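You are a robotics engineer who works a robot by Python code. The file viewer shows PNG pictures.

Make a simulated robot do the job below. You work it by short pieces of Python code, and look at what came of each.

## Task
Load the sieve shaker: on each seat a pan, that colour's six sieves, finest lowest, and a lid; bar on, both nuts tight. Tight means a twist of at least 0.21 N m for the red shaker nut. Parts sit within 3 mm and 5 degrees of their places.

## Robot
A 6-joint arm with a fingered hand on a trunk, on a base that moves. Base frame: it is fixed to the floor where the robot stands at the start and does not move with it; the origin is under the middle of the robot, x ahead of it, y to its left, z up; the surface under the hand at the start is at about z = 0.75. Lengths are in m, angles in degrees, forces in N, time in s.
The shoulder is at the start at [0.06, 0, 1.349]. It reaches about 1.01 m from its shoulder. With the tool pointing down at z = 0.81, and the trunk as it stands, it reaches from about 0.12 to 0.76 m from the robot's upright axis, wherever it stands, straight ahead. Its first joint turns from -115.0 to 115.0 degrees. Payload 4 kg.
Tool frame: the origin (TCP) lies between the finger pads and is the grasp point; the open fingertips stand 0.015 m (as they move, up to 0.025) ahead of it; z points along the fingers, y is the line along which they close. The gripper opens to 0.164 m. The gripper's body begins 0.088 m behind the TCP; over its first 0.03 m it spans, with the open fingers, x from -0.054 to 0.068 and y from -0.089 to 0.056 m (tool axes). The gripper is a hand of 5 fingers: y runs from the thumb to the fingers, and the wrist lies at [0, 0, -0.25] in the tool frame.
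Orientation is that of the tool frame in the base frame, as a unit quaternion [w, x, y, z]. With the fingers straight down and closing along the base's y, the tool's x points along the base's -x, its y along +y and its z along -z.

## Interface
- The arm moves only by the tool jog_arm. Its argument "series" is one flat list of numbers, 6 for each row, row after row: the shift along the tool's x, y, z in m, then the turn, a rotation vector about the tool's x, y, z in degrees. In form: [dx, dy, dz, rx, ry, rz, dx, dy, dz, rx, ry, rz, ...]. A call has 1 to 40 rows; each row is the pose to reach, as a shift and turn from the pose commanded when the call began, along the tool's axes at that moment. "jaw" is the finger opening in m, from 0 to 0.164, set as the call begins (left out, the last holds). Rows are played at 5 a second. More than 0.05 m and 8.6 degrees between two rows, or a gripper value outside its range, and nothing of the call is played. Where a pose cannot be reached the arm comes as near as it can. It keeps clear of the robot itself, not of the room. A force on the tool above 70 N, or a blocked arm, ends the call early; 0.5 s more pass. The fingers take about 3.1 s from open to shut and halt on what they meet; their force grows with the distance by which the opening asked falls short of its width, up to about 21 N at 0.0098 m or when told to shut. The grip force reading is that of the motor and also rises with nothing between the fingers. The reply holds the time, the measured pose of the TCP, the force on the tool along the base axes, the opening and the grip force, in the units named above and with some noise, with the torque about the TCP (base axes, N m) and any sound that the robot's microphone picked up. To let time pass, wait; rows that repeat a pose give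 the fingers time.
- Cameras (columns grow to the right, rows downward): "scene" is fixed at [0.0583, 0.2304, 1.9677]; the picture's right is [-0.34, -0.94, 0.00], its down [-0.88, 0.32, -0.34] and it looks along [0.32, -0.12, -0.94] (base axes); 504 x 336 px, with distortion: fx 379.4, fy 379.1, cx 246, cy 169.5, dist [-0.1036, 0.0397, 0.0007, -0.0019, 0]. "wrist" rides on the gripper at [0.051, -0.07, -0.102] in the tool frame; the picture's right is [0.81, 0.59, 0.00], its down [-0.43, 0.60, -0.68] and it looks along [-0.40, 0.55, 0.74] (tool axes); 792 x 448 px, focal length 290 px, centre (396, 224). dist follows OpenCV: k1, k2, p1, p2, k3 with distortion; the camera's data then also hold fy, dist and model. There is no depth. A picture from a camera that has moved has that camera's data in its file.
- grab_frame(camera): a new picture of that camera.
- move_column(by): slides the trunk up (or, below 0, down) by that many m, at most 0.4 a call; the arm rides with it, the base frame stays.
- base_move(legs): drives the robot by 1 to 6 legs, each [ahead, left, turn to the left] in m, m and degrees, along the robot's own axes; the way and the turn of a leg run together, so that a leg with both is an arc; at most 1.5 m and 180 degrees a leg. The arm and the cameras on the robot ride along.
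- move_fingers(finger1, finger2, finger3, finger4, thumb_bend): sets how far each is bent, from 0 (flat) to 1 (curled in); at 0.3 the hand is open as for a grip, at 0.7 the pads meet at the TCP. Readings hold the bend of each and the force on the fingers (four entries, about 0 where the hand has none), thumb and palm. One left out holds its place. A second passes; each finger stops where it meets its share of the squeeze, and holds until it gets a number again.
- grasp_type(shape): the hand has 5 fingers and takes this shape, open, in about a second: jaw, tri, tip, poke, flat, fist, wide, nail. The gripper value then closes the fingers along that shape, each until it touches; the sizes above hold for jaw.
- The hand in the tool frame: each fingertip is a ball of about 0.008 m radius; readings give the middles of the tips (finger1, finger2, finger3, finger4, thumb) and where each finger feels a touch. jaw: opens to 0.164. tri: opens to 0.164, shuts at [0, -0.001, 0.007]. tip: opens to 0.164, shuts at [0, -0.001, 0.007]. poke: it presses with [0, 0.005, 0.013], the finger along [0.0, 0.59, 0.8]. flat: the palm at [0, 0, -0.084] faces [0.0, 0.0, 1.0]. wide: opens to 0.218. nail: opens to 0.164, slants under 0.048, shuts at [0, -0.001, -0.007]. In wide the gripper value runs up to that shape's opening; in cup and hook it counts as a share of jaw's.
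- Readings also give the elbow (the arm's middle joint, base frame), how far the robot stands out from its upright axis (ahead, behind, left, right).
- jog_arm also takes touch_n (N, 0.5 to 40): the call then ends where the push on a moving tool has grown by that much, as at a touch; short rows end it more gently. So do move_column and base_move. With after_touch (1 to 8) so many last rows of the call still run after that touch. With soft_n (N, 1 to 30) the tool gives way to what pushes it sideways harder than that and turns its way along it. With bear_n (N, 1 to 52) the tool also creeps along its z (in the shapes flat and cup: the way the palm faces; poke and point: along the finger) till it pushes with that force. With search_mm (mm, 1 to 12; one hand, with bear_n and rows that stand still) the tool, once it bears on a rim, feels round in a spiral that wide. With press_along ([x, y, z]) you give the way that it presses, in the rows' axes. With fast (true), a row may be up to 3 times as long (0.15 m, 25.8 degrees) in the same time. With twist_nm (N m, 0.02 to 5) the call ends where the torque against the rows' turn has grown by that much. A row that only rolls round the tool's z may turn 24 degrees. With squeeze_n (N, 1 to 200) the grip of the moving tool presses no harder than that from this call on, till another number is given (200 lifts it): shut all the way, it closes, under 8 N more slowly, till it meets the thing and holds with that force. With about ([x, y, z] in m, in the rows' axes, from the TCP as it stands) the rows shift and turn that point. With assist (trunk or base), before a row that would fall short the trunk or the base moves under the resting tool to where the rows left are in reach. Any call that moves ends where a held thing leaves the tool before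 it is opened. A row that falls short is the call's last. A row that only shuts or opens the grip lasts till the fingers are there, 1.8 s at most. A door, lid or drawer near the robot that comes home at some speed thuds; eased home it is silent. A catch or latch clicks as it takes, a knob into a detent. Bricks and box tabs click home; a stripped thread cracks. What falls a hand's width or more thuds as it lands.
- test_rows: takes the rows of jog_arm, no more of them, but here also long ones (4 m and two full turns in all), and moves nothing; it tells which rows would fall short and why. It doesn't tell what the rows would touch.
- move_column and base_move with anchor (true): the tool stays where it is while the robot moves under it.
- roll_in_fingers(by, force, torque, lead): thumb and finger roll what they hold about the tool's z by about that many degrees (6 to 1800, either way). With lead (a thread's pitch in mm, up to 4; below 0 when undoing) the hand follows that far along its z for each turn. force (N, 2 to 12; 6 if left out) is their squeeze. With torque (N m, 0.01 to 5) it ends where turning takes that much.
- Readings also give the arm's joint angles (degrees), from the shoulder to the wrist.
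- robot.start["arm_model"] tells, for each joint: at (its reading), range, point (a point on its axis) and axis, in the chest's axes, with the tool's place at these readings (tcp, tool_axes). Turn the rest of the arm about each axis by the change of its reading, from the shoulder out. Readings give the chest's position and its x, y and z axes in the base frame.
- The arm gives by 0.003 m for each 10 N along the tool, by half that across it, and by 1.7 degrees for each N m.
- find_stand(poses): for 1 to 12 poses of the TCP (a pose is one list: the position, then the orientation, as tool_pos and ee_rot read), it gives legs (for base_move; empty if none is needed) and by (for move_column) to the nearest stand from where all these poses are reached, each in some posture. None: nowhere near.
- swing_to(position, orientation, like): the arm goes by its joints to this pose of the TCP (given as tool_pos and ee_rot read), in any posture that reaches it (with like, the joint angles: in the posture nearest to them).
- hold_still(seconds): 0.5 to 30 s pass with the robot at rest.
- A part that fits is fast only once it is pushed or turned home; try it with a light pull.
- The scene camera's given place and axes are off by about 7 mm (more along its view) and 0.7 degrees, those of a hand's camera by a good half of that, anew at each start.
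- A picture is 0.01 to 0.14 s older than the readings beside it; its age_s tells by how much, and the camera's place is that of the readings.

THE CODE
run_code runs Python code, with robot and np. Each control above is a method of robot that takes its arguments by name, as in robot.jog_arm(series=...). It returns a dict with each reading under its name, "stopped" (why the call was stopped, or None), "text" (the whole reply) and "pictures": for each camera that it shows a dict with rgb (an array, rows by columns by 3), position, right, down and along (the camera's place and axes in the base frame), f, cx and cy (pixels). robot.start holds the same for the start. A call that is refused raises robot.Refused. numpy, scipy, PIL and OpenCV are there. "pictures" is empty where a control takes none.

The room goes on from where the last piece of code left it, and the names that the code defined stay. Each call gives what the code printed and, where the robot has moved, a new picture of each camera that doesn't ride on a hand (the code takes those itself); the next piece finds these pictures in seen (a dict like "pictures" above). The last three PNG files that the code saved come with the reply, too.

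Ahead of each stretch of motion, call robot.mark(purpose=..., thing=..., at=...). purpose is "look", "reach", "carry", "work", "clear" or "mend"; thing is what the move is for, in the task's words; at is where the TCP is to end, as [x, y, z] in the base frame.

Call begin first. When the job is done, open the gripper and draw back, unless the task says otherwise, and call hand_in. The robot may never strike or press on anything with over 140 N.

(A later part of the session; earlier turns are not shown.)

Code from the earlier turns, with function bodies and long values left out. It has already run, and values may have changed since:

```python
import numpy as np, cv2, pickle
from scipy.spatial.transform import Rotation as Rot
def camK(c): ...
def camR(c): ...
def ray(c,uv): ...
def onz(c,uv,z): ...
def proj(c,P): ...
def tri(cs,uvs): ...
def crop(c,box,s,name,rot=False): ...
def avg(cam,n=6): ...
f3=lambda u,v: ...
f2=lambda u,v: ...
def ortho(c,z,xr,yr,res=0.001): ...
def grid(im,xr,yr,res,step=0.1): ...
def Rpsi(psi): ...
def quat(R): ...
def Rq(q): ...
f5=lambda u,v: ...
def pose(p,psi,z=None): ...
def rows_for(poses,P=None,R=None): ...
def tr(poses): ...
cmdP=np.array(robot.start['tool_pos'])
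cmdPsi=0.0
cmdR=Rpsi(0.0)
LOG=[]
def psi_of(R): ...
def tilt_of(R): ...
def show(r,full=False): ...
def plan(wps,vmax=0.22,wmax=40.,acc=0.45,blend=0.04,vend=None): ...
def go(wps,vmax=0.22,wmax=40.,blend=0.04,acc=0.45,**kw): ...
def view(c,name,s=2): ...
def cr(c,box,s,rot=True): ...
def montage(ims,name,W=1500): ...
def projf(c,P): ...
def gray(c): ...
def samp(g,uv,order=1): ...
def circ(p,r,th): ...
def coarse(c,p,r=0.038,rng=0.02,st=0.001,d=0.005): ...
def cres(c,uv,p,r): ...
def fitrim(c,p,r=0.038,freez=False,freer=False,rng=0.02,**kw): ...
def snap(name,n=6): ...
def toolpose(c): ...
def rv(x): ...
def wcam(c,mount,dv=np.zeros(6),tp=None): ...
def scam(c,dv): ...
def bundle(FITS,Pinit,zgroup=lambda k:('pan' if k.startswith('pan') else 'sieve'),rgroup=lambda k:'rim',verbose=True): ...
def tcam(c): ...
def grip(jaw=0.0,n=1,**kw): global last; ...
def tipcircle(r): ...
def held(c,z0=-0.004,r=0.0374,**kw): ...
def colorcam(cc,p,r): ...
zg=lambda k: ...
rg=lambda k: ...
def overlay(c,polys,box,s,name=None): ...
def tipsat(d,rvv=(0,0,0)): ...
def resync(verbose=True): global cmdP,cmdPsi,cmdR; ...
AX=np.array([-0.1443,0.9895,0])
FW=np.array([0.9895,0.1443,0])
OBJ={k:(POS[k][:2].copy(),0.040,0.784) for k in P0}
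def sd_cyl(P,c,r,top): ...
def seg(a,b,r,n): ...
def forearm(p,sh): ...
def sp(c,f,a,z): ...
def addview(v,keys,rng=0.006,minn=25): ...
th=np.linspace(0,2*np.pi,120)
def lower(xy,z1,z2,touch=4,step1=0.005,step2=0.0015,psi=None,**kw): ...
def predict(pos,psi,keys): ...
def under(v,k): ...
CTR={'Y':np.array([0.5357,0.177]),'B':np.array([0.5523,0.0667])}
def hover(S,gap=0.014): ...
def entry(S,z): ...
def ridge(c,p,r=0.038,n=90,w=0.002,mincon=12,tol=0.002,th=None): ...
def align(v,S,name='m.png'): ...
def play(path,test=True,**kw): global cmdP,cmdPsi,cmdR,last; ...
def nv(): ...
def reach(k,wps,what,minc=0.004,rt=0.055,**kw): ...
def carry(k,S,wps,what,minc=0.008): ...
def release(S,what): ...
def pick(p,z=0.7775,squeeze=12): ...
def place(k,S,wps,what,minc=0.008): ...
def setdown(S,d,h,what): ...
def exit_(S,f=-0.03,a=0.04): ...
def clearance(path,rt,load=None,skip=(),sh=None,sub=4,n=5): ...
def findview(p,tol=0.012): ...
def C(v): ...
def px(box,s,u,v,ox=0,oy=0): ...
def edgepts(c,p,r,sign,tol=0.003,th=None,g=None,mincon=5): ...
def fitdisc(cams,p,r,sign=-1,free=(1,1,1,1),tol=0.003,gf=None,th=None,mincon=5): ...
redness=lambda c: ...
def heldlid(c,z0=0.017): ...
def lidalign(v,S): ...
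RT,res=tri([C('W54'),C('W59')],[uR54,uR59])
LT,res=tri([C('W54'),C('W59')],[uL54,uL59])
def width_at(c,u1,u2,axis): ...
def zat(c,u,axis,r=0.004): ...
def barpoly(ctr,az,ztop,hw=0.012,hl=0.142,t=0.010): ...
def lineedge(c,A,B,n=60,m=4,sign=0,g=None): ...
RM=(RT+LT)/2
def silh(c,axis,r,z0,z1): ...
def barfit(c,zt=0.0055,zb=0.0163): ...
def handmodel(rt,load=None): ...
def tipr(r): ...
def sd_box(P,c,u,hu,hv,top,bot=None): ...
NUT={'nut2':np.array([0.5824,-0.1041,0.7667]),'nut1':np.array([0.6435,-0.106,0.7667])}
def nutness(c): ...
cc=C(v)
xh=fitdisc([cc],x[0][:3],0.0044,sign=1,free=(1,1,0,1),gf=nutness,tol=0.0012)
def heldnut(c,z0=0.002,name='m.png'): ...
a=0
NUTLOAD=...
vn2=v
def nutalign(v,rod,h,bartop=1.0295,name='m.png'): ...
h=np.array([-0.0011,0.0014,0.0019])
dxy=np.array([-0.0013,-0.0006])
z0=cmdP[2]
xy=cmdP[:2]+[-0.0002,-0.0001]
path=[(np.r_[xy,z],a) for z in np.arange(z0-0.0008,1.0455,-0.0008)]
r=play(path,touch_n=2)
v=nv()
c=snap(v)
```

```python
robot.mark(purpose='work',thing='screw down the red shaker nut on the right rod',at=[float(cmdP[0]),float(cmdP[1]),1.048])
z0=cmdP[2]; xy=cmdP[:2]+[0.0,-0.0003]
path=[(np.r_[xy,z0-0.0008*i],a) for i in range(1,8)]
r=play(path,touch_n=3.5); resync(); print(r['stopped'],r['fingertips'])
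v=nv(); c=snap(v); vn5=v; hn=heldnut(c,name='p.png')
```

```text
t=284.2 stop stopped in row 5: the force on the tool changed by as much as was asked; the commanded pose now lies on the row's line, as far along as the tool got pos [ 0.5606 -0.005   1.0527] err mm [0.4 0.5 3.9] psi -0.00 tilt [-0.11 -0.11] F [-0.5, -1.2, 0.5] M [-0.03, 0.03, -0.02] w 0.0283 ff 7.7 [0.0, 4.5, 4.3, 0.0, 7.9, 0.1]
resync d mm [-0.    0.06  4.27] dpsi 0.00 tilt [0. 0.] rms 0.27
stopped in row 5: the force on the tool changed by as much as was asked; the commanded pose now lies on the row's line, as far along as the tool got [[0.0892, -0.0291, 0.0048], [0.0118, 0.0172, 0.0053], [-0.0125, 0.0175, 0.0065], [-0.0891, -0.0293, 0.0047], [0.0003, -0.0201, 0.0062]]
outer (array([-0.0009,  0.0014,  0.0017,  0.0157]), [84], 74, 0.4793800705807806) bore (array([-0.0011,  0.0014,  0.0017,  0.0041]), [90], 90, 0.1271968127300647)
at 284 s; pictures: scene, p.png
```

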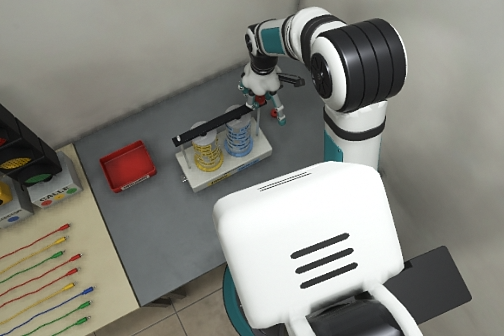

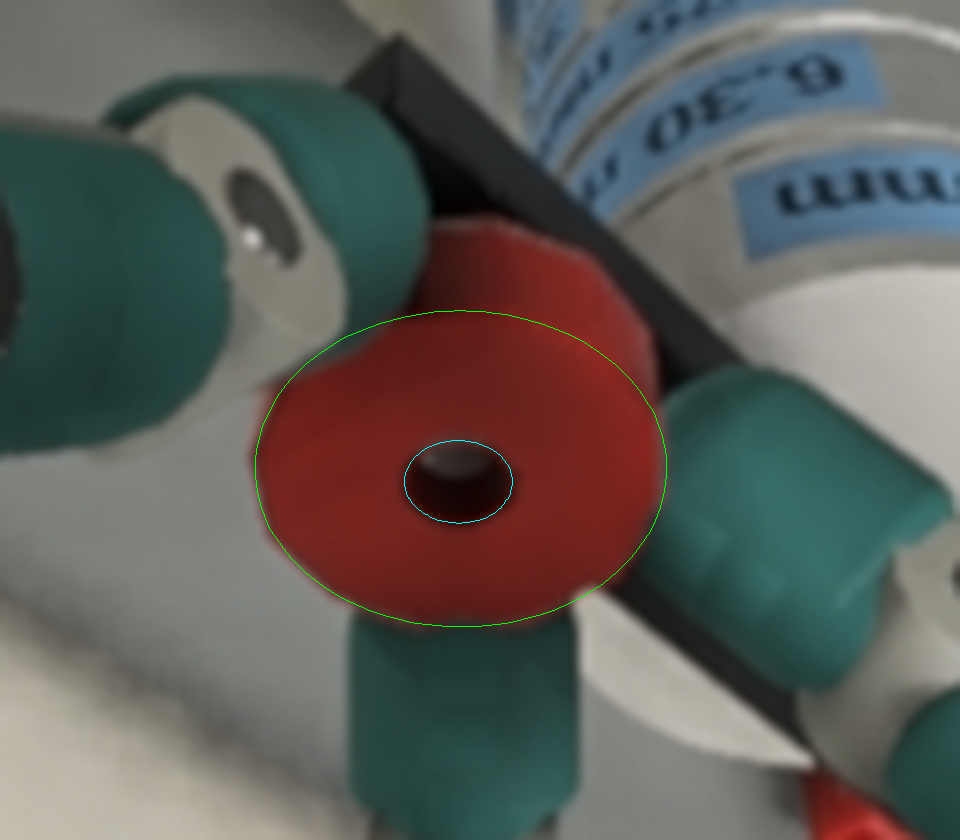

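```python
def nutworld(v,rod,name='m.png'):
    cc=C(v); z0=cc['tp'][0][2]-0.0018
    xh=fitdisc([cc],[rod[0],rod[1],z0],0.004,sign=1,free=(1,1,0,0),gf=nutness,tol=0.003)
    x=fitdisc([cc],xh[0][:3],0.0157,free=(1,1,1,0),gf=nutness,tol=0.0015)
    # height of the top, taking the bore to lie on the rod's axis
    u=projf(cc,xh[0][:3]); vv=ray(cc,u)[0]; t=(rod[:2]-cc['position'][:2])@vv[:2]/(vv[:2]@vv[:2]); P=cc['position']+t*vv
    print('nut top by axis',P,'by size',x[0][:3],'tool',cc['tp'][0]); cr(cc,(320,130,480,270),6,False).save(name); return P
RODR=RT+[-0.0005,0.00035,0]
nutworld(vn5,RODR)
r=robot.roll_in_fingers(by=360,lead=1.25,torque=0.1,force=6); last=r; print(r['text']); resync()
v=nv(); c=snap(v); view(c,'w.png',1); nutworld(v,RODR)
```

```text
nut top by axis [ 0.5626 -0.0034  1.0502] by size [ 0.5621 -0.0037  1.0508] tool [ 0.5612 -0.0051  1.0525]
clock: 303.9
tool_pos: [0.562, -0.0046, 1.0517]
ee_rot: [0.001, 1.0, 0.001, 0.0]
contact_force: [0.6, -0.2, -0.3]
mean force: [0.12, -0.07, -0.28]
moment: [0.01, 0.0, -0.02]
width: 0.0382
finger_force: 0.1
shape: tip
bend: [0.0, 0.61, 0.61, 0.0, 0.61]
finger forces: [0.0, 0.1, 0.1, 0.0, 0.0, 0.0]
fingertips: [[0.1123, -0.0351, -0.0101], [0.0171, 0.0222, 0.0055], [-0.0155, 0.0211, 0.0058], [-0.1112, -0.0369, -0.0109], [-0.0005, -0.0267, 0.0072]]
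joint angles: [0.6, 17.1, 0.0, 122.4, -0.3, 40.4, 89.5]
elbow: [0.271, -0.0023, 1.583]
trunk travel left (down, up): [-0.788, 0.202]
robot x, y, heading: [0.0708, 0.0031, 0.0]
stands out: [0.62, 0.329, 0.308, 0.308]
chest position: [0.069, 0.0016, 1.259]
chest axes: [[1.0, 0.0001, -0.0012], [-0.0001, 1.0, -0.0008], [0.0012, 0.0008, 1.0]]
fingers rolled: 360.0
strokes: 3
resync d mm [ 2.3   0.89 -0.72] dpsi -179.95 tilt [-0.15  0.  ] rms 0.26
nut top by axis [ 0.5629 -0.0036  1.0526] by size [ 0.5618 -0.0048  1.0507] tool [ 0.5621 -0.0046  1.0521]
at 304 s; pictures: scene, w.png, m.png
```

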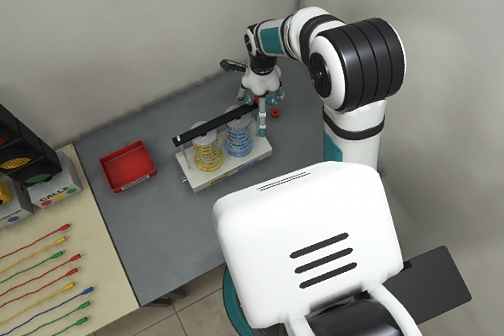

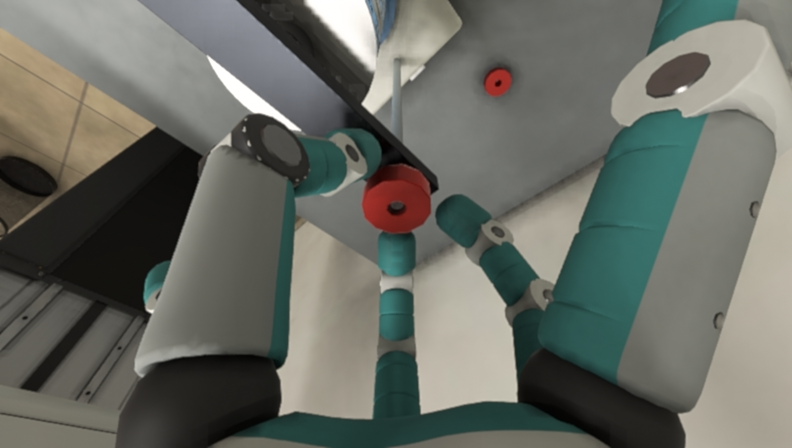

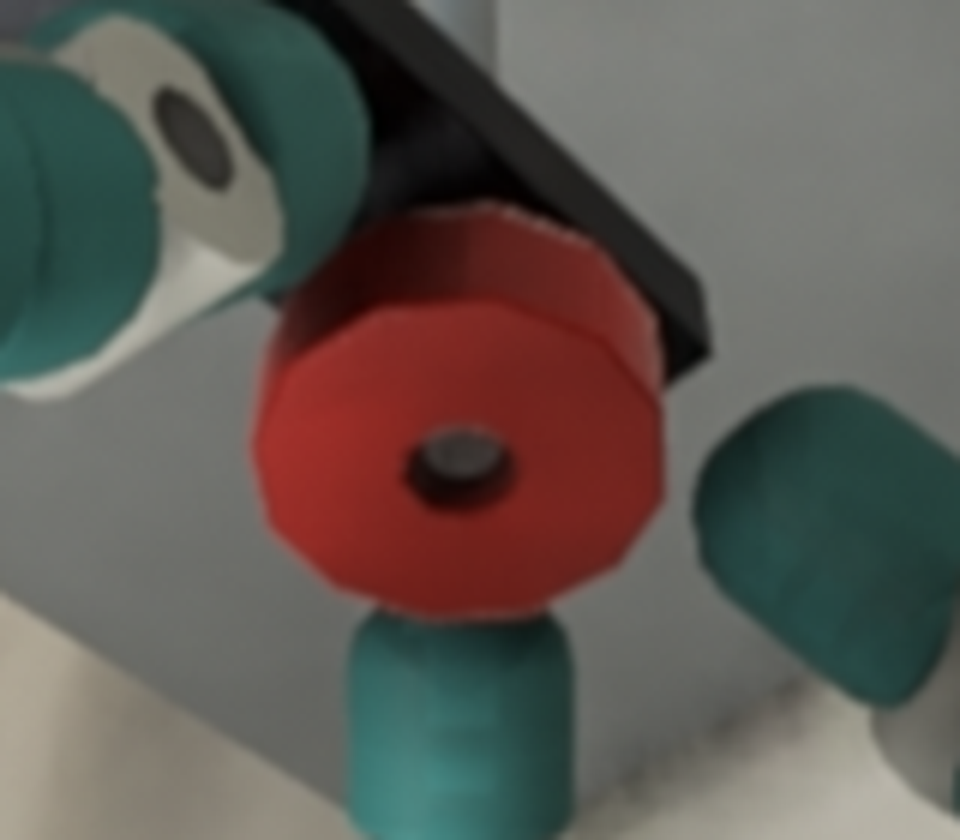

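```python
vA=v
r=robot.roll_in_fingers(by=360,lead=1.5,torque=0.08,force=6); last=r; print(r['text']); resync()
v=nv(); c=snap(v); view(c,'w.png',1); nutworld(v,RODR)
```

```text
clock: 332.2
tool_pos: [0.5625, -0.0034, 1.0495]
ee_rot: [0.0, 1.0, 0.003, -0.005]
contact_force: [-0.3, -0.5, -0.5]
mean force: [0.34, -0.23, 0.06]
moment: [-0.01, -0.02, -0.01]
width: 0.0374
finger_force: 0.0
shape: tip
bend: [0.0, 0.61, 0.61, 0.0, 0.61]
finger forces: [0.0, 0.0, 0.1, 0.1, 0.0, 0.0]
fingertips: [[0.1123, -0.0368, -0.0111], [0.0171, 0.0222, 0.0055], [-0.0165, 0.0218, 0.0076], [-0.1112, -0.0369, -0.0109], [0.0, -0.0259, 0.0063]]
joint angles: [0.6, 17.5, 0.0, 122.1, 0.0, 40.8, 89.1]
elbow: [0.2723, -0.0011, 1.5827]
trunk travel left (down, up): [-0.788, 0.202]
robot x, y, heading: [0.0708, 0.0031, 0.0]
stands out: [0.619, 0.329, 0.308, 0.308]
chest position: [0.0691, 0.0016, 1.259]
chest axes: [[1.0, 0.0001, -0.0012], [-0.0001, 1.0, -0.0008], [0.0012, 0.0008, 1.0]]
fingers rolled: 360.0
strokes: 3
resync d mm [-0.18  1.48 -2.31] dpsi 0.13 tilt [-0.24 -0.02] rms 0.26
nut top by axis [ 0.5629 -0.0036  1.0501] by size [ 0.5622 -0.0043  1.0491] tool [ 0.5621 -0.0035  1.05  ]
at 332 s; pictures: scene, w.png, m.png
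```

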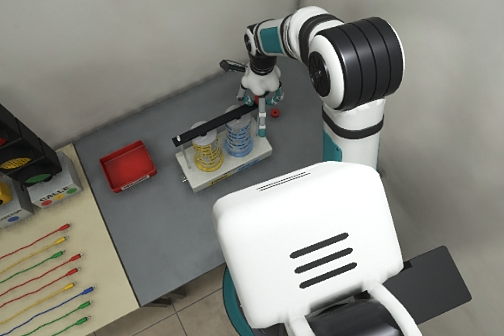

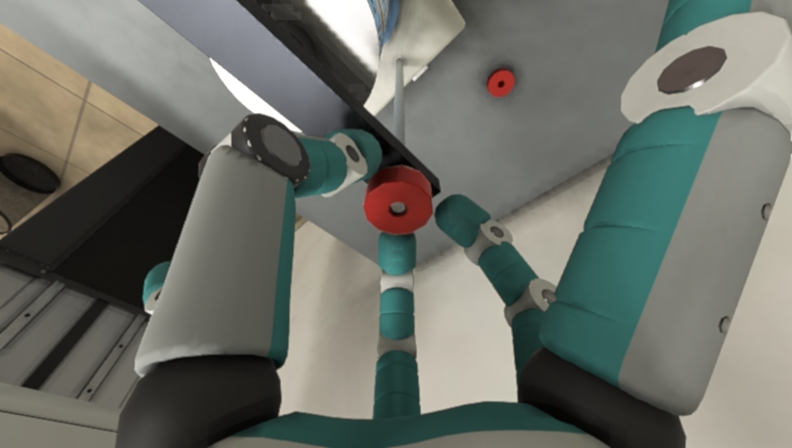

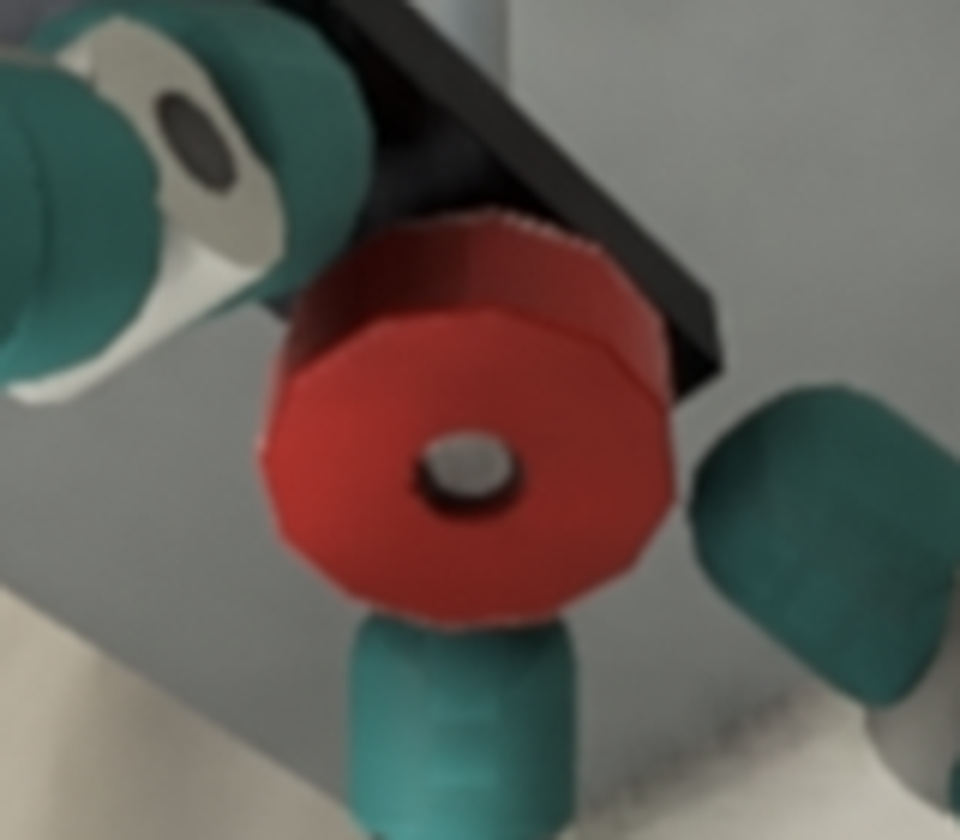

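```python
def rows_for(poses,P=None,R=None):
    P=cmdP if P is None else P; R=cmdR if R is None else R
    out=[]; prev=np.zeros(3)
    for p,Rr in poses:
        w=Rot.from_matrix(R.T@Rr).as_rotvec(degrees=True); n=np.linalg.norm(w)
        if n>1e-6:
            alt=w/n*(n-360)
            if np.linalg.norm(alt-prev)<np.linalg.norm(w-prev): w=alt
        prev=w; out+=list(R.T@(np.array(p)-P))+list(w)
    return [float(x) for x in out]
def rollpath(xy,z1,psi1,step=22.,ramp=(6,13),tail=(13,6)):
    D=psi1-cmdPsi; tot=abs(D); rest=tot-sum(ramp)-sum(tail); n=max(0,int(np.ceil(rest/step)))
    inc=np.r_[ramp,np.full(n,rest/max(n,1)),tail] if rest>0 else np.full(int(np.ceil(tot/6)),tot/np.ceil(tot/6))
    s=np.cumsum(inc)/tot
    return [(np.r_[cmdP[:2]+(np.array(xy)-cmdP[:2])*min(1,(i+1)/3),cmdP[2]+(z1-cmdP[2])*u],cmdPsi+D*u) for i,u in enumerate(s)]
def play2(path,**kw):
    global cmdP,cmdPsi,cmdR,last
    ser=rows_for([(p,Rpsi(b)) for p,b in path],cmdP,cmdR)
    t=robot.test_rows(series=ser)['text']
    if not t.startswith('every row'): raise RuntimeError(t)
    r=robot.jog_arm(series=ser,**kw); last=r; LOG.append({k:v for k,v in r.items() if k!='pictures'})
    J=r['joint angles']; cmdPsi=-J[6]-90-J[0]; cmdP=np.array(path[-1][0]); resync(False); show(r); print('  cmd',cmdP,'psi %.1f'%cmdPsi,'q7',J[6])
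    return r
print(cmdP,cmdPsi)
AXR=np.array([0.5617,-0.004])
r=play2(rollpath(AXR,1.0505,75),jaw=0.042)
v=nv(); c=snap(v); view(c,'w.png',1); nutworld(v,np.r_[AXR,0])
```

```text
[ 0.5624 -0.0031  1.0501] -179.82010611413355
t=335.4 stop None pos [ 0.562  -0.0036  1.0495] err mm [ 0.3  0.4 -0.9] psi 75.21 tilt [-0.41 -0.03] F [-0.5, 0.1, 0.2] M [0.01, 0.01, 0.0] w 0.0418 ff 0.0 [0.0, 0.1, 0.1, 0.0, 0.2, 0.0]
  cmd [ 0.5617 -0.004   1.0504] psi 75.0 q7 -165.7
nut top by axis [ 0.5619 -0.0038  1.0493] by size [ 0.5621 -0.0038  1.0502] tool [ 0.5622 -0.0037  1.0503]
at 335 s; pictures: scene, w.png, m.png
```

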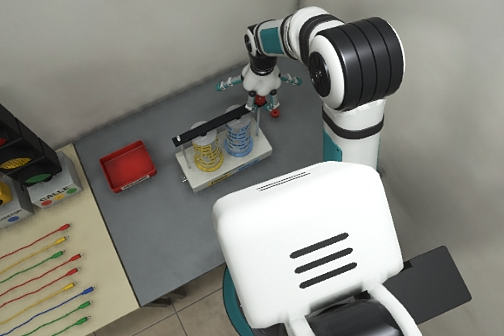

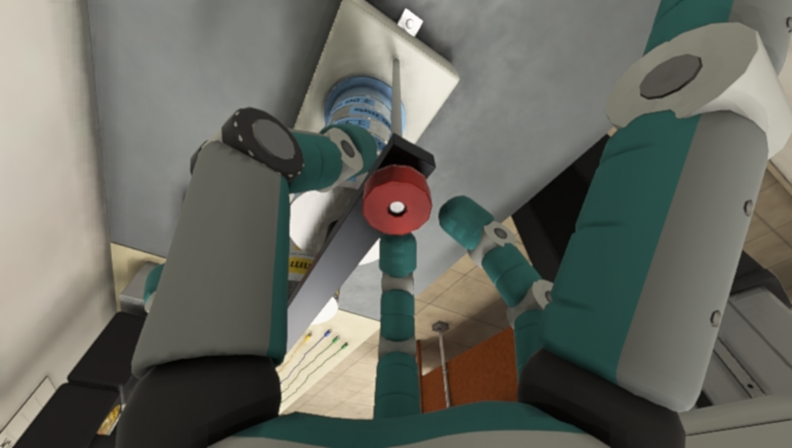

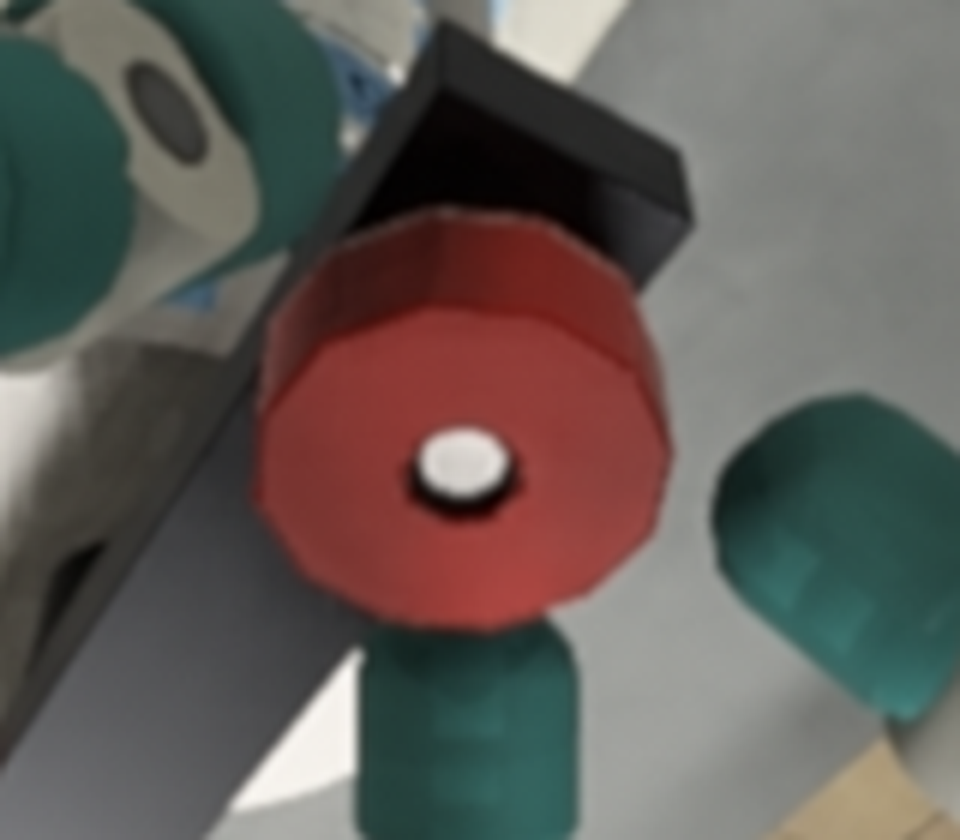

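```python
r=grip(0.0,squeeze_n=8); resync(False); print(r['fingertips'])
path=rollpath(AXR,cmdP[2]-0.0018,-255,step=12,ramp=(4,8),tail=(8,4))
r=play2(path,twist_nm=0.08); print(r['text'])
v=nv(); c=snap(v); view(c,'w.png',1); nutworld(v,np.r_[AXR,0])
```

```text
t=336.5 stop None pos [ 0.562  -0.0036  1.0497] err mm [ 0.3  0.4 -0.7] psi 74.89 tilt [-0.34 -0.12] F [-0.6, 0.6, 0.3] M [0.01, -0.04, -0.03] w 0.0258 ff 5.9 [0.0, 2.2, 3.2, 0.0, 4.5, 0.0]
[[0.1126, -0.0363, -0.0103], [0.0116, 0.0176, 0.0071], [-0.0123, 0.0179, 0.0076], [-0.1126, -0.0365, -0.0102], [-0.0005, -0.022, 0.0076]]
t=342.9 stop None pos [ 0.5612 -0.0028  1.0492] err mm [-0.5  1.2  0.6] psi 104.95 tilt [-0.05 -0.25] F [0.7, -0.2, 0.0] M [-0.02, -0.03, 0.02] w 0.026 ff 8.6 [0.1, 3.0, 6.1, 0.1, 8.1, 0.0]
  cmd [ 0.5617 -0.004   1.0486] psi -255.0 q7 164.6
clock: 342.9
tool_pos: [0.5612, -0.0028, 1.0492]
ee_rot: [0.002, 0.793, -0.609, 0.001]
contact_force: [0.7, -0.2, 0.0]
moment: [-0.02, -0.03, 0.02]
width: 0.026
finger_force: 8.6
shape: tip
bend: [0.19, 0.64, 0.63, 0.27, 0.64]
finger forces: [0.1, 3.0, 6.1, 0.1, 8.1, 0.0]
fingertips: [[0.0968, -0.0319, 0.0023], [0.0116, 0.0168, 0.0059], [-0.0136, 0.0181, 0.0066], [-0.0902, -0.0295, 0.0053], [-0.0005, -0.022, 0.0076]]
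touch: [-, [0.0092, 0.0105, 0.0061], [-0.0112, 0.0118, 0.0073], -, [-0.0021, -0.0164, 0.007]]
joint angles: [0.6, 17.4, 0.0, 122.7, -0.2, 39.9, 164.6]
elbow: [0.2696, 0.0009, 1.585]
joints allow a turn about the tool's z of: [0.0, -330.0]
trunk travel left (down, up): [-0.788, 0.202]
robot x, y, heading: [0.0707, 0.0031, 0.0]
stands out: [0.603, 0.329, 0.308, 0.308]
chest position: [0.0692, 0.0014, 1.259]
chest axes: [[1.0, 0.0001, -0.0013], [-0.0001, 1.0, -0.0007], [0.0013, 0.0007, 1.0]]
nut top by axis [ 0.5617 -0.0041  1.0486] by size [ 0.5621 -0.0044  1.0493] tool [ 0.5613 -0.0041  1.0487]
at 343 s; pictures: scene, w.png, m.png
```

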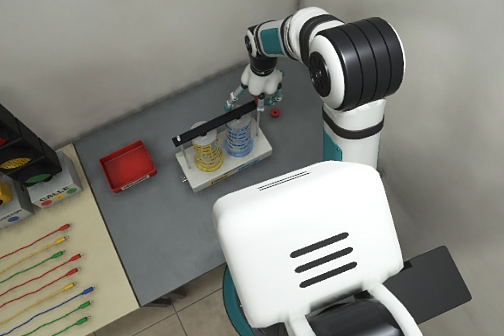

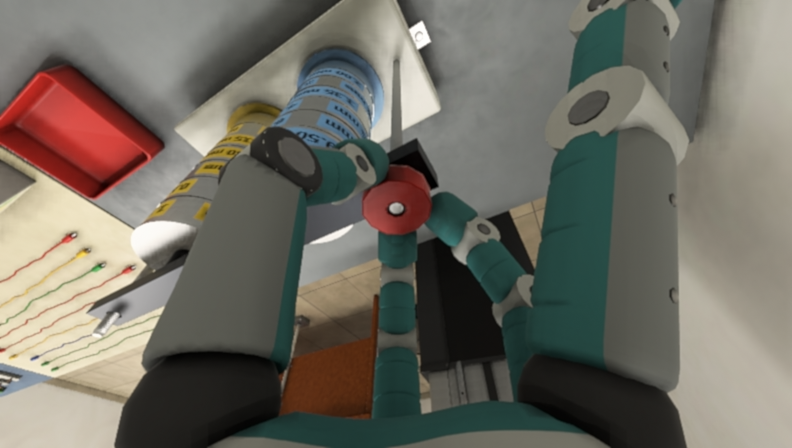

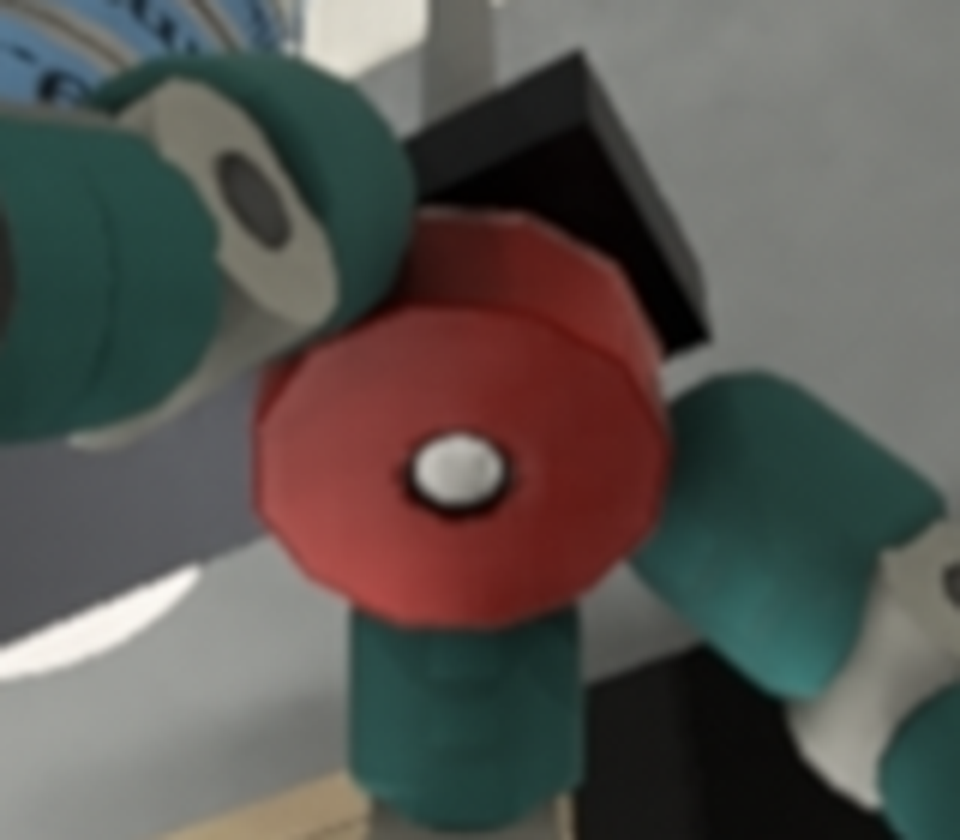

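```python
def rewind(xy,psi=75,z=None):
    r=grip(0.042); resync(False)
    return play2(rollpath(xy,cmdP[2] if z is None else z,psi))
def stroke(xy,twist=0.08,psi=-255,step=12,pitch=1.25,sq=8):
    r=grip(0.0,squeeze_n=sq); resync(False); p0=cmdPsi
    path=rollpath(xy,cmdP[2]-pitch*1e-3*(cmdPsi-psi)/360,psi,step=step,ramp=(4,8),tail=(8,4))
    r=play2(path,twist_nm=twist); print('turned %.0f'%(p0-cmdPsi),r['stopped']); return r
rewind(AXR,z=1.0495)
r=stroke(AXR)
v=nv(); c=snap(v); view(c,'w.png',1); nutworld(v,np.r_[AXR,0])
```

```text
t=344.6 stop None pos [ 0.5612 -0.0025  1.0493] err mm [-0.5  1.5  0.7] psi 105.11 tilt [-0.05 -0.25] F [-0.2, 0.4, 0.1] M [0.01, -0.04, 0.02] w 0.041 ff 0.2 [0.1, 0.0, 0.0, 0.0, 0.0, 0.0]
t=348.6 stop None pos [ 0.5608 -0.0036  1.0484] err mm [-0.9  0.5 -1.1] psi 75.21 tilt [-0.11 -0.23] F [-0.2, 0.5, 0.4] M [0.02, 0.02, -0.02] w 0.041 ff 0.0 [0.2, 0.0, 0.0, 0.1, 0.0, 0.0]
  cmd [ 0.5617 -0.0041  1.0495] psi 75.0 q7 -165.4
t=349.7 stop None pos [ 0.5607 -0.0036  1.0484] err mm [-1.   0.5 -1.1] psi 74.89 tilt [-0.04 -0.32] F [0.0, -1.0, 0.9] M [0.04, 0.02, 0.04] w 0.026 ff 7.2 [0.0, 1.8, 0.9, 0.1, 2.3, 0.0]
t=356.1 stop None pos [ 0.5635 -0.0043  1.0487] err mm [ 1.8 -0.4  0.2] psi 104.79 tilt [ 0. -0.] F [-0.1, 0.3, 0.2] M [-0.01, 0.0, 0.03] w 0.0253 ff 7.7 [0.0, 6.5, 3.5, 0.0, 7.9, 0.1]
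  cmd [ 0.5617 -0.0039  1.0485] psi -255.0 q7 164.6
turned 330 None
nut top by axis [ 0.5617 -0.0041  1.0469] by size [ 0.5628 -0.0047  1.0482] tool [ 0.5625 -0.004   1.0485]
at 356 s; pictures: scene, w.png, m.png
```

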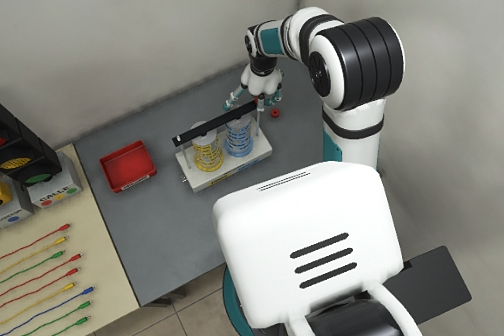

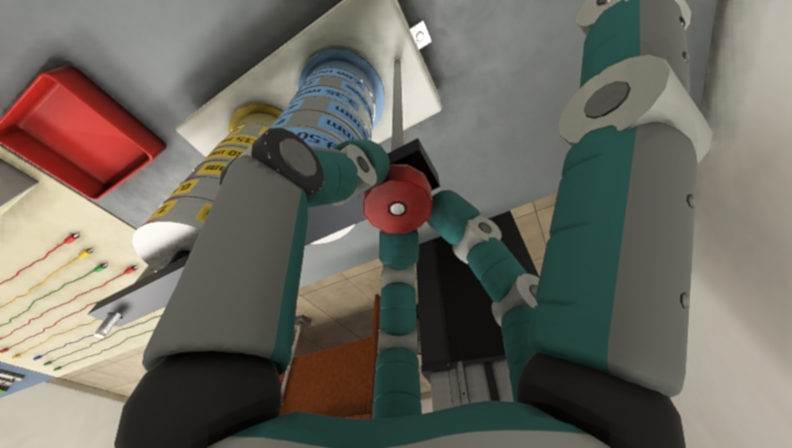

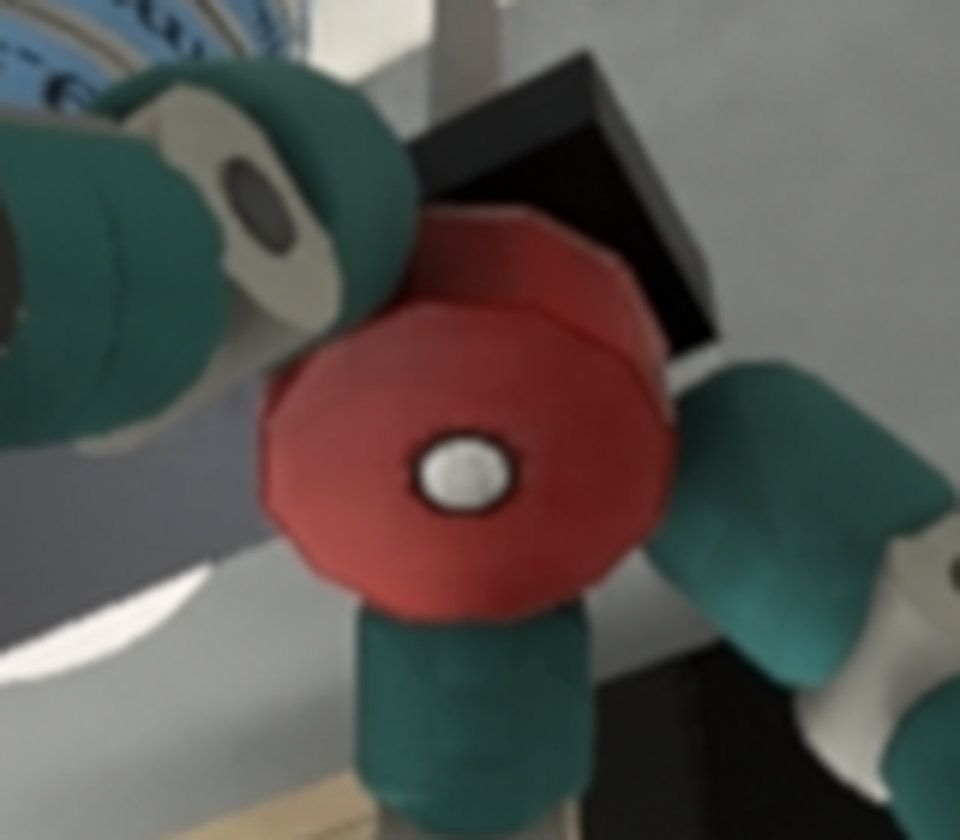

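```python
vR_before=v
robot.mark(purpose='clear',thing='red shaker nut on the right rod',at=[float(cmdP[0]),float(cmdP[1]),1.09])
r=grip(0.048); resync(False)
OBJ['nutR']=(AXR.copy(),0.0165,1.049)
q=NUT['nut1']; a=0
wps=[(cmdP[0],cmdP[1],1.10,cmdPsi+25,0.03),(q[0]+0.005,q[1]-0.04,1.10,-110,0.06),(q[0]+0.005,q[1]-0.04,0.93,-8,0.05),(q[0],q[1],0.81,a)]
path=plan(wps,wmax=100); m=clearance(path,tipr(0.032),skip=()); m2=clearance(path[2:] and np.array([np.r_[p,b] for p,b in path[2:]]),tipr(0.032))
clearance(np.array([[q[0],q[1],0.81,a],[q[0],q[1],0.769,a]]),tipr(0.032))
print(np.round(np.diff([b for p,b in path]),1))
```

```text
t=357.8 stop None pos [ 0.5636 -0.0043  1.0488] err mm [ 1.9 -0.4  0.3] psi 104.86 tilt [-0.09  0.07] F [0.7, 0.4, -1.1] M [-0.03, -0.02, 0.03] w 0.0487 ff 0.1 [0.1, 0.0, 0.0, 0.0, 0.0, 0.1]
rows 19 clear: nutR 7mm@0.0#29, bar 9mm@0.0#29, rodR 18mm@0.8#74, nut1 30mm@19.0#74, stackB 39mm@0.0#44
rows 16 clear: nutR 21mm@7.5#14, bar 23mm@7.8#14, nut1 30mm@16.0#74, rodR 33mm@7.5#14, shaker 42mm@16.0#21
rows 1 clear: nut1 6mm@1.0#74, shaker 23mm@1.0#21, nutR 40mm@0.0#21, bar 48mm@1.0#90, rodR 51mm@0.0#21
[11.6 18.1 19.  19.  19.  19.  19.  19.  19.  19.  19.  19.  17.3  8.5  2.3  1.6  1.   0.4]
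at 358 s; pictures: scene
```

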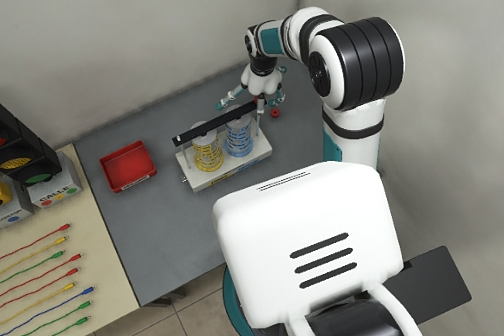

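```python
robot.mark(purpose='reach',thing='red shaker nut (second)',at=[float(q[0]),float(q[1]),0.769])
r=play2(path); assert not r['stopped']
v=nv(); c=snap(v); cc=C(v); view(c,'w.png',1)
xh=fitdisc([cc],q,0.004,sign=1,free=(1,1,0,0),gf=nutness,tol=0.0025); print(xh); assert xh[2]>70 and np.linalg.norm(xh[0][:3]-q)<0.003
q=xh[0][:3].copy()
path=plan([(q[0],q[1],0.79,a,0.01),(q[0],q[1],0.7685,a)],vmax=0.04)
r=play(path,touch_n=3); resync(False); assert not r['stopped']
r=grip(0.0,squeeze_n=8); resync(False); print(r['fingertips'],r.get('touch'))
v=nv(); c=snap(v); hn=heldnut(c)
```

```text
Traceback (most recent call last):
  File "code100", line 3, in <module>
    r=play2(path); assert not r['stopped']
  File "code96", line 22, in play2
    r=robot.jog_arm(series=ser,**kw); last=r; LOG.append({k:v for k,v in r.items() if k!='pictures'})
Refused: row 2 steps farther than a row can; nothing moved
at 358 s; pictures: scene
```

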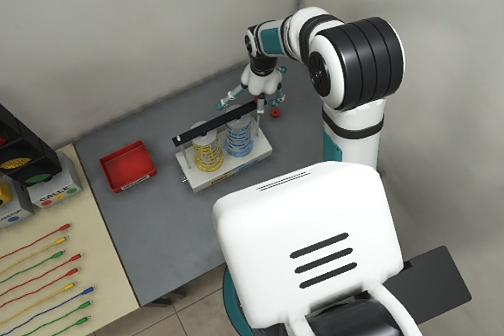

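```python
wps=[(cmdP[0],cmdP[1],1.10,cmdPsi+25,0.03),(q[0]+0.005,q[1]-0.045,1.10,-135,0.06),(q[0]+0.005,q[1]-0.045,0.92,-22,0.05),(q[0],q[1],0.81,a)]
path=plan(wps,wmax=42); m=clearance(np.array([np.r_[p,b] for p,b in path[4:]]),tipr(0.032)); print(len(path),np.abs(np.diff([b for p,b in path])).max()); assert m>0.015
r=play2(path); assert not r['stopped']
v=nv(); c=snap(v); cc=C(v); view(c,'w.png',1)
xh=fitdisc([cc],q,0.004,sign=1,free=(1,1,0,0),gf=nutness,tol=0.0025); print(xh); assert xh[2]>70 and np.linalg.norm(xh[0][:3]-q)<0.003
q=xh[0][:3].copy()
path=plan([(q[0],q[1],0.79,a,0.01),(q[0],q[1],0.7685,a)],vmax=0.04)
r=play(path,touch_n=3); resync(False); assert not r['stopped']
r=grip(0.0,squeeze_n=8); resync(False); print(r['fingertips'],r.get('touch'))
v=nv(); c=snap(v); hn=heldnut(c)
```

```text
rows 29 clear: bar 20mm@17.2#14, nutR 25mm@17.5#14, nut1 30mm@29.0#74, rodR 37mm@17.5#14, wallR 42mm@19.2#59
34 8.270954854974846
t=364.9 stop None pos [ 0.6422 -0.1069  0.8092] err mm [-0.9 -0.9 -0.9] psi 0.11 tilt [ 0.11 -0.11] F [0.2, 0.4, -0.2] M [0.02, -0.02, 0.0] w 0.0487 ff 0.0 [0.0, 0.1, 0.2, 0.0, 0.1, 0.0]
  cmd [ 0.6431 -0.106   0.8101] psi 0.0 q7 -101.6
(array([ 0.6443, -0.1053,  0.7667,  0.004 ]), [90], 90, 0.0910751791497853)
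t=367.0 stop None pos [ 0.6443 -0.1054  0.7691] err mm [ 0.  -0.1  0.6] psi -0.11 tilt [ 0.11 -0.23] F [0.8, -0.2, -0.3] M [0.02, 0.03, 0.0] w 0.0487 ff 0.1 [0.0, 0.0, 0.1, 0.1, 0.0, 0.1]
t=368.3 stop None pos [ 0.6443 -0.1054  0.7693] err mm [ 0.  -0.1  0.9] psi 0.00 tilt [ 0.11 -0.23] F [-0.6, -0.8, 0.9] M [0.0, 0.03, -0.01] w 0.0236 ff 5.2 [0.1, 4.0, 2.5, 0.0, 5.4, 0.1]
[[0.1076, -0.0353, -0.0062], [0.013, 0.0181, 0.0076], [-0.0133, 0.0173, 0.0069], [-0.1121, -0.0362, -0.0102], [-0.0002, -0.0214, 0.0071]] [None, [0.01, 0.0129, 0.008], [-0.0088, 0.0113, 0.0067], None, [0.0012, -0.0165, 0.0075]]
outer (array([ 0.0004, -0.0001,  0.001 ,  0.0157]), [90], 89, 0.33280120066991936) bore (array([ 0.0004, -0.0002,  0.001 ,  0.004 ]), [90], 90, 0.19863783626264012)
at 368 s; pictures: scene, w.png, m.png
```

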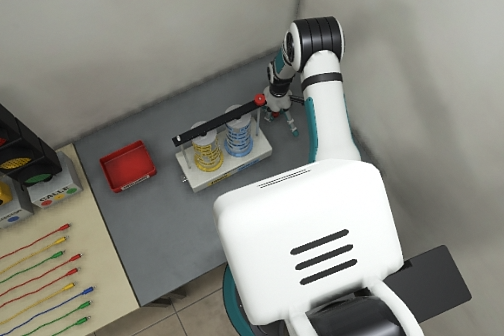

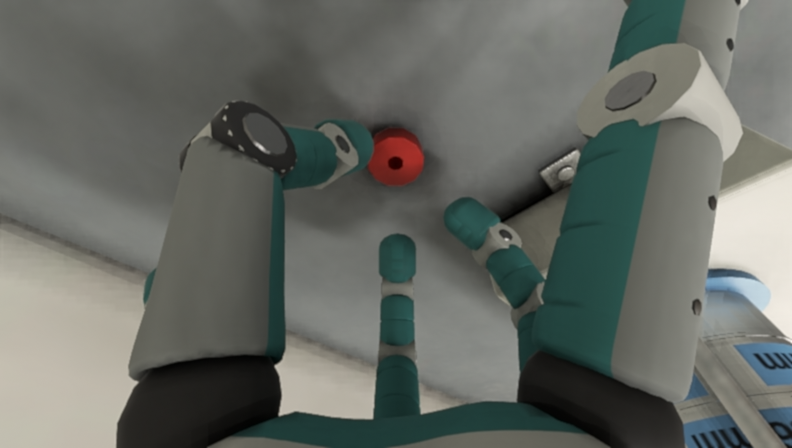

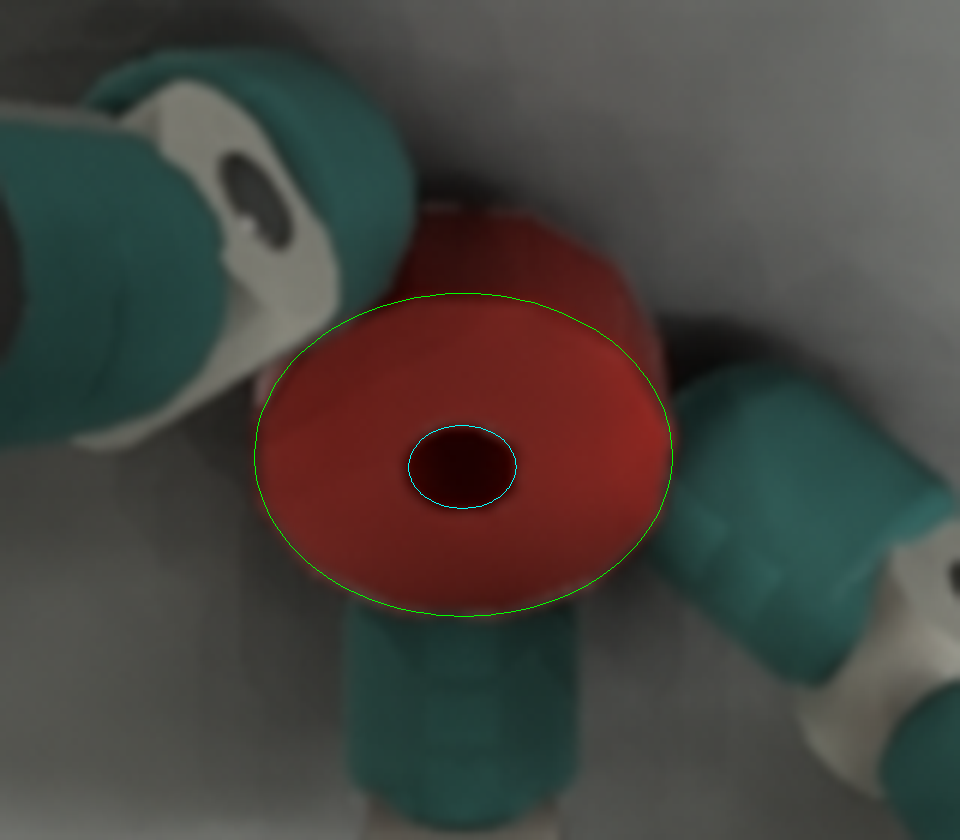

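```python
h=np.array([0.0,0.0003,0.0018]); a=105
LTc=LT+[-0.0005,-0.0004,0]
tgt=LTc[:2]-(Rpsi(a)@h)[:2]
wps=[(cmdP[0],cmdP[1]-0.01,0.88,0,0.05),(cmdP[0]-0.005,cmdP[1]-0.005,1.105,22,0.07),(tgt[0],tgt[1],1.10,100,0.022),(tgt[0],tgt[1],1.072,a)]
path=plan(wps,wmax=42); m=clearance(path,[0.115,0.022,0.022,0.115,0.02],NUTLOAD,skip=('nut1',)); assert m>0.003
robot.mark(purpose='carry',thing='red shaker nut onto the left rod',at=[float(tgt[0]),float(tgt[1]),1.053])
r=play2(path); OBJ.pop('nut1'); print(r['fingertips'])
v=nv(); c=snap(v); hn=heldnut(c,name='p.png'); view(c,'w.png',1)
h=np.r_[hn[1][:2],hn[0][2]]; d,p,R=nutalign(v,LTc,h)
```

```text
rows 21 clear: rodL 4mm@21.0#100, bar 23mm@21.0#100, shaker 27mm@0.0#21, nutR 39mm@11.8#29, rodR 42mm@11.8#29
t=372.9 stop None pos [0.5249 0.249  1.0705] err mm [-1.   0.6 -1.3] psi 105.21 tilt [-0.14 -0.18] F [-0.5, 0.0, 0.5] M [-0.04, -0.01, 0.01] w 0.0243 ff 8.3 [0.1, 6.2, 4.3, 0.1, 8.4, 0.0]
  cmd [0.5259 0.2484 1.0718] psi 105.0 q7 -163.3
[[0.0962, -0.0306, 0.0027], [0.0135, 0.0173, 0.0074], [-0.0118, 0.0168, 0.0056], [-0.0887, -0.0296, 0.0052], [-0.0002, -0.0214, 0.0071]]
outer (array([0.0005, 0.0001, 0.0006, 0.0157]), [78], 65, 0.49313920973704706) bore (array([ 0.0004, -0.    ,  0.0006,  0.0039]), [90], 90, 0.11460285347270341)
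nut [0.5257 0.2484 1.0705] rod [0.5256 0.2483 1.048 ] d mm [ -0.1  -0.2 -22.5] tool [0.5255 0.2488 1.071 ] cmd [0.5259 0.2484 1.0718]
at 373 s; pictures: scene, p.png, w.png, m.png
```

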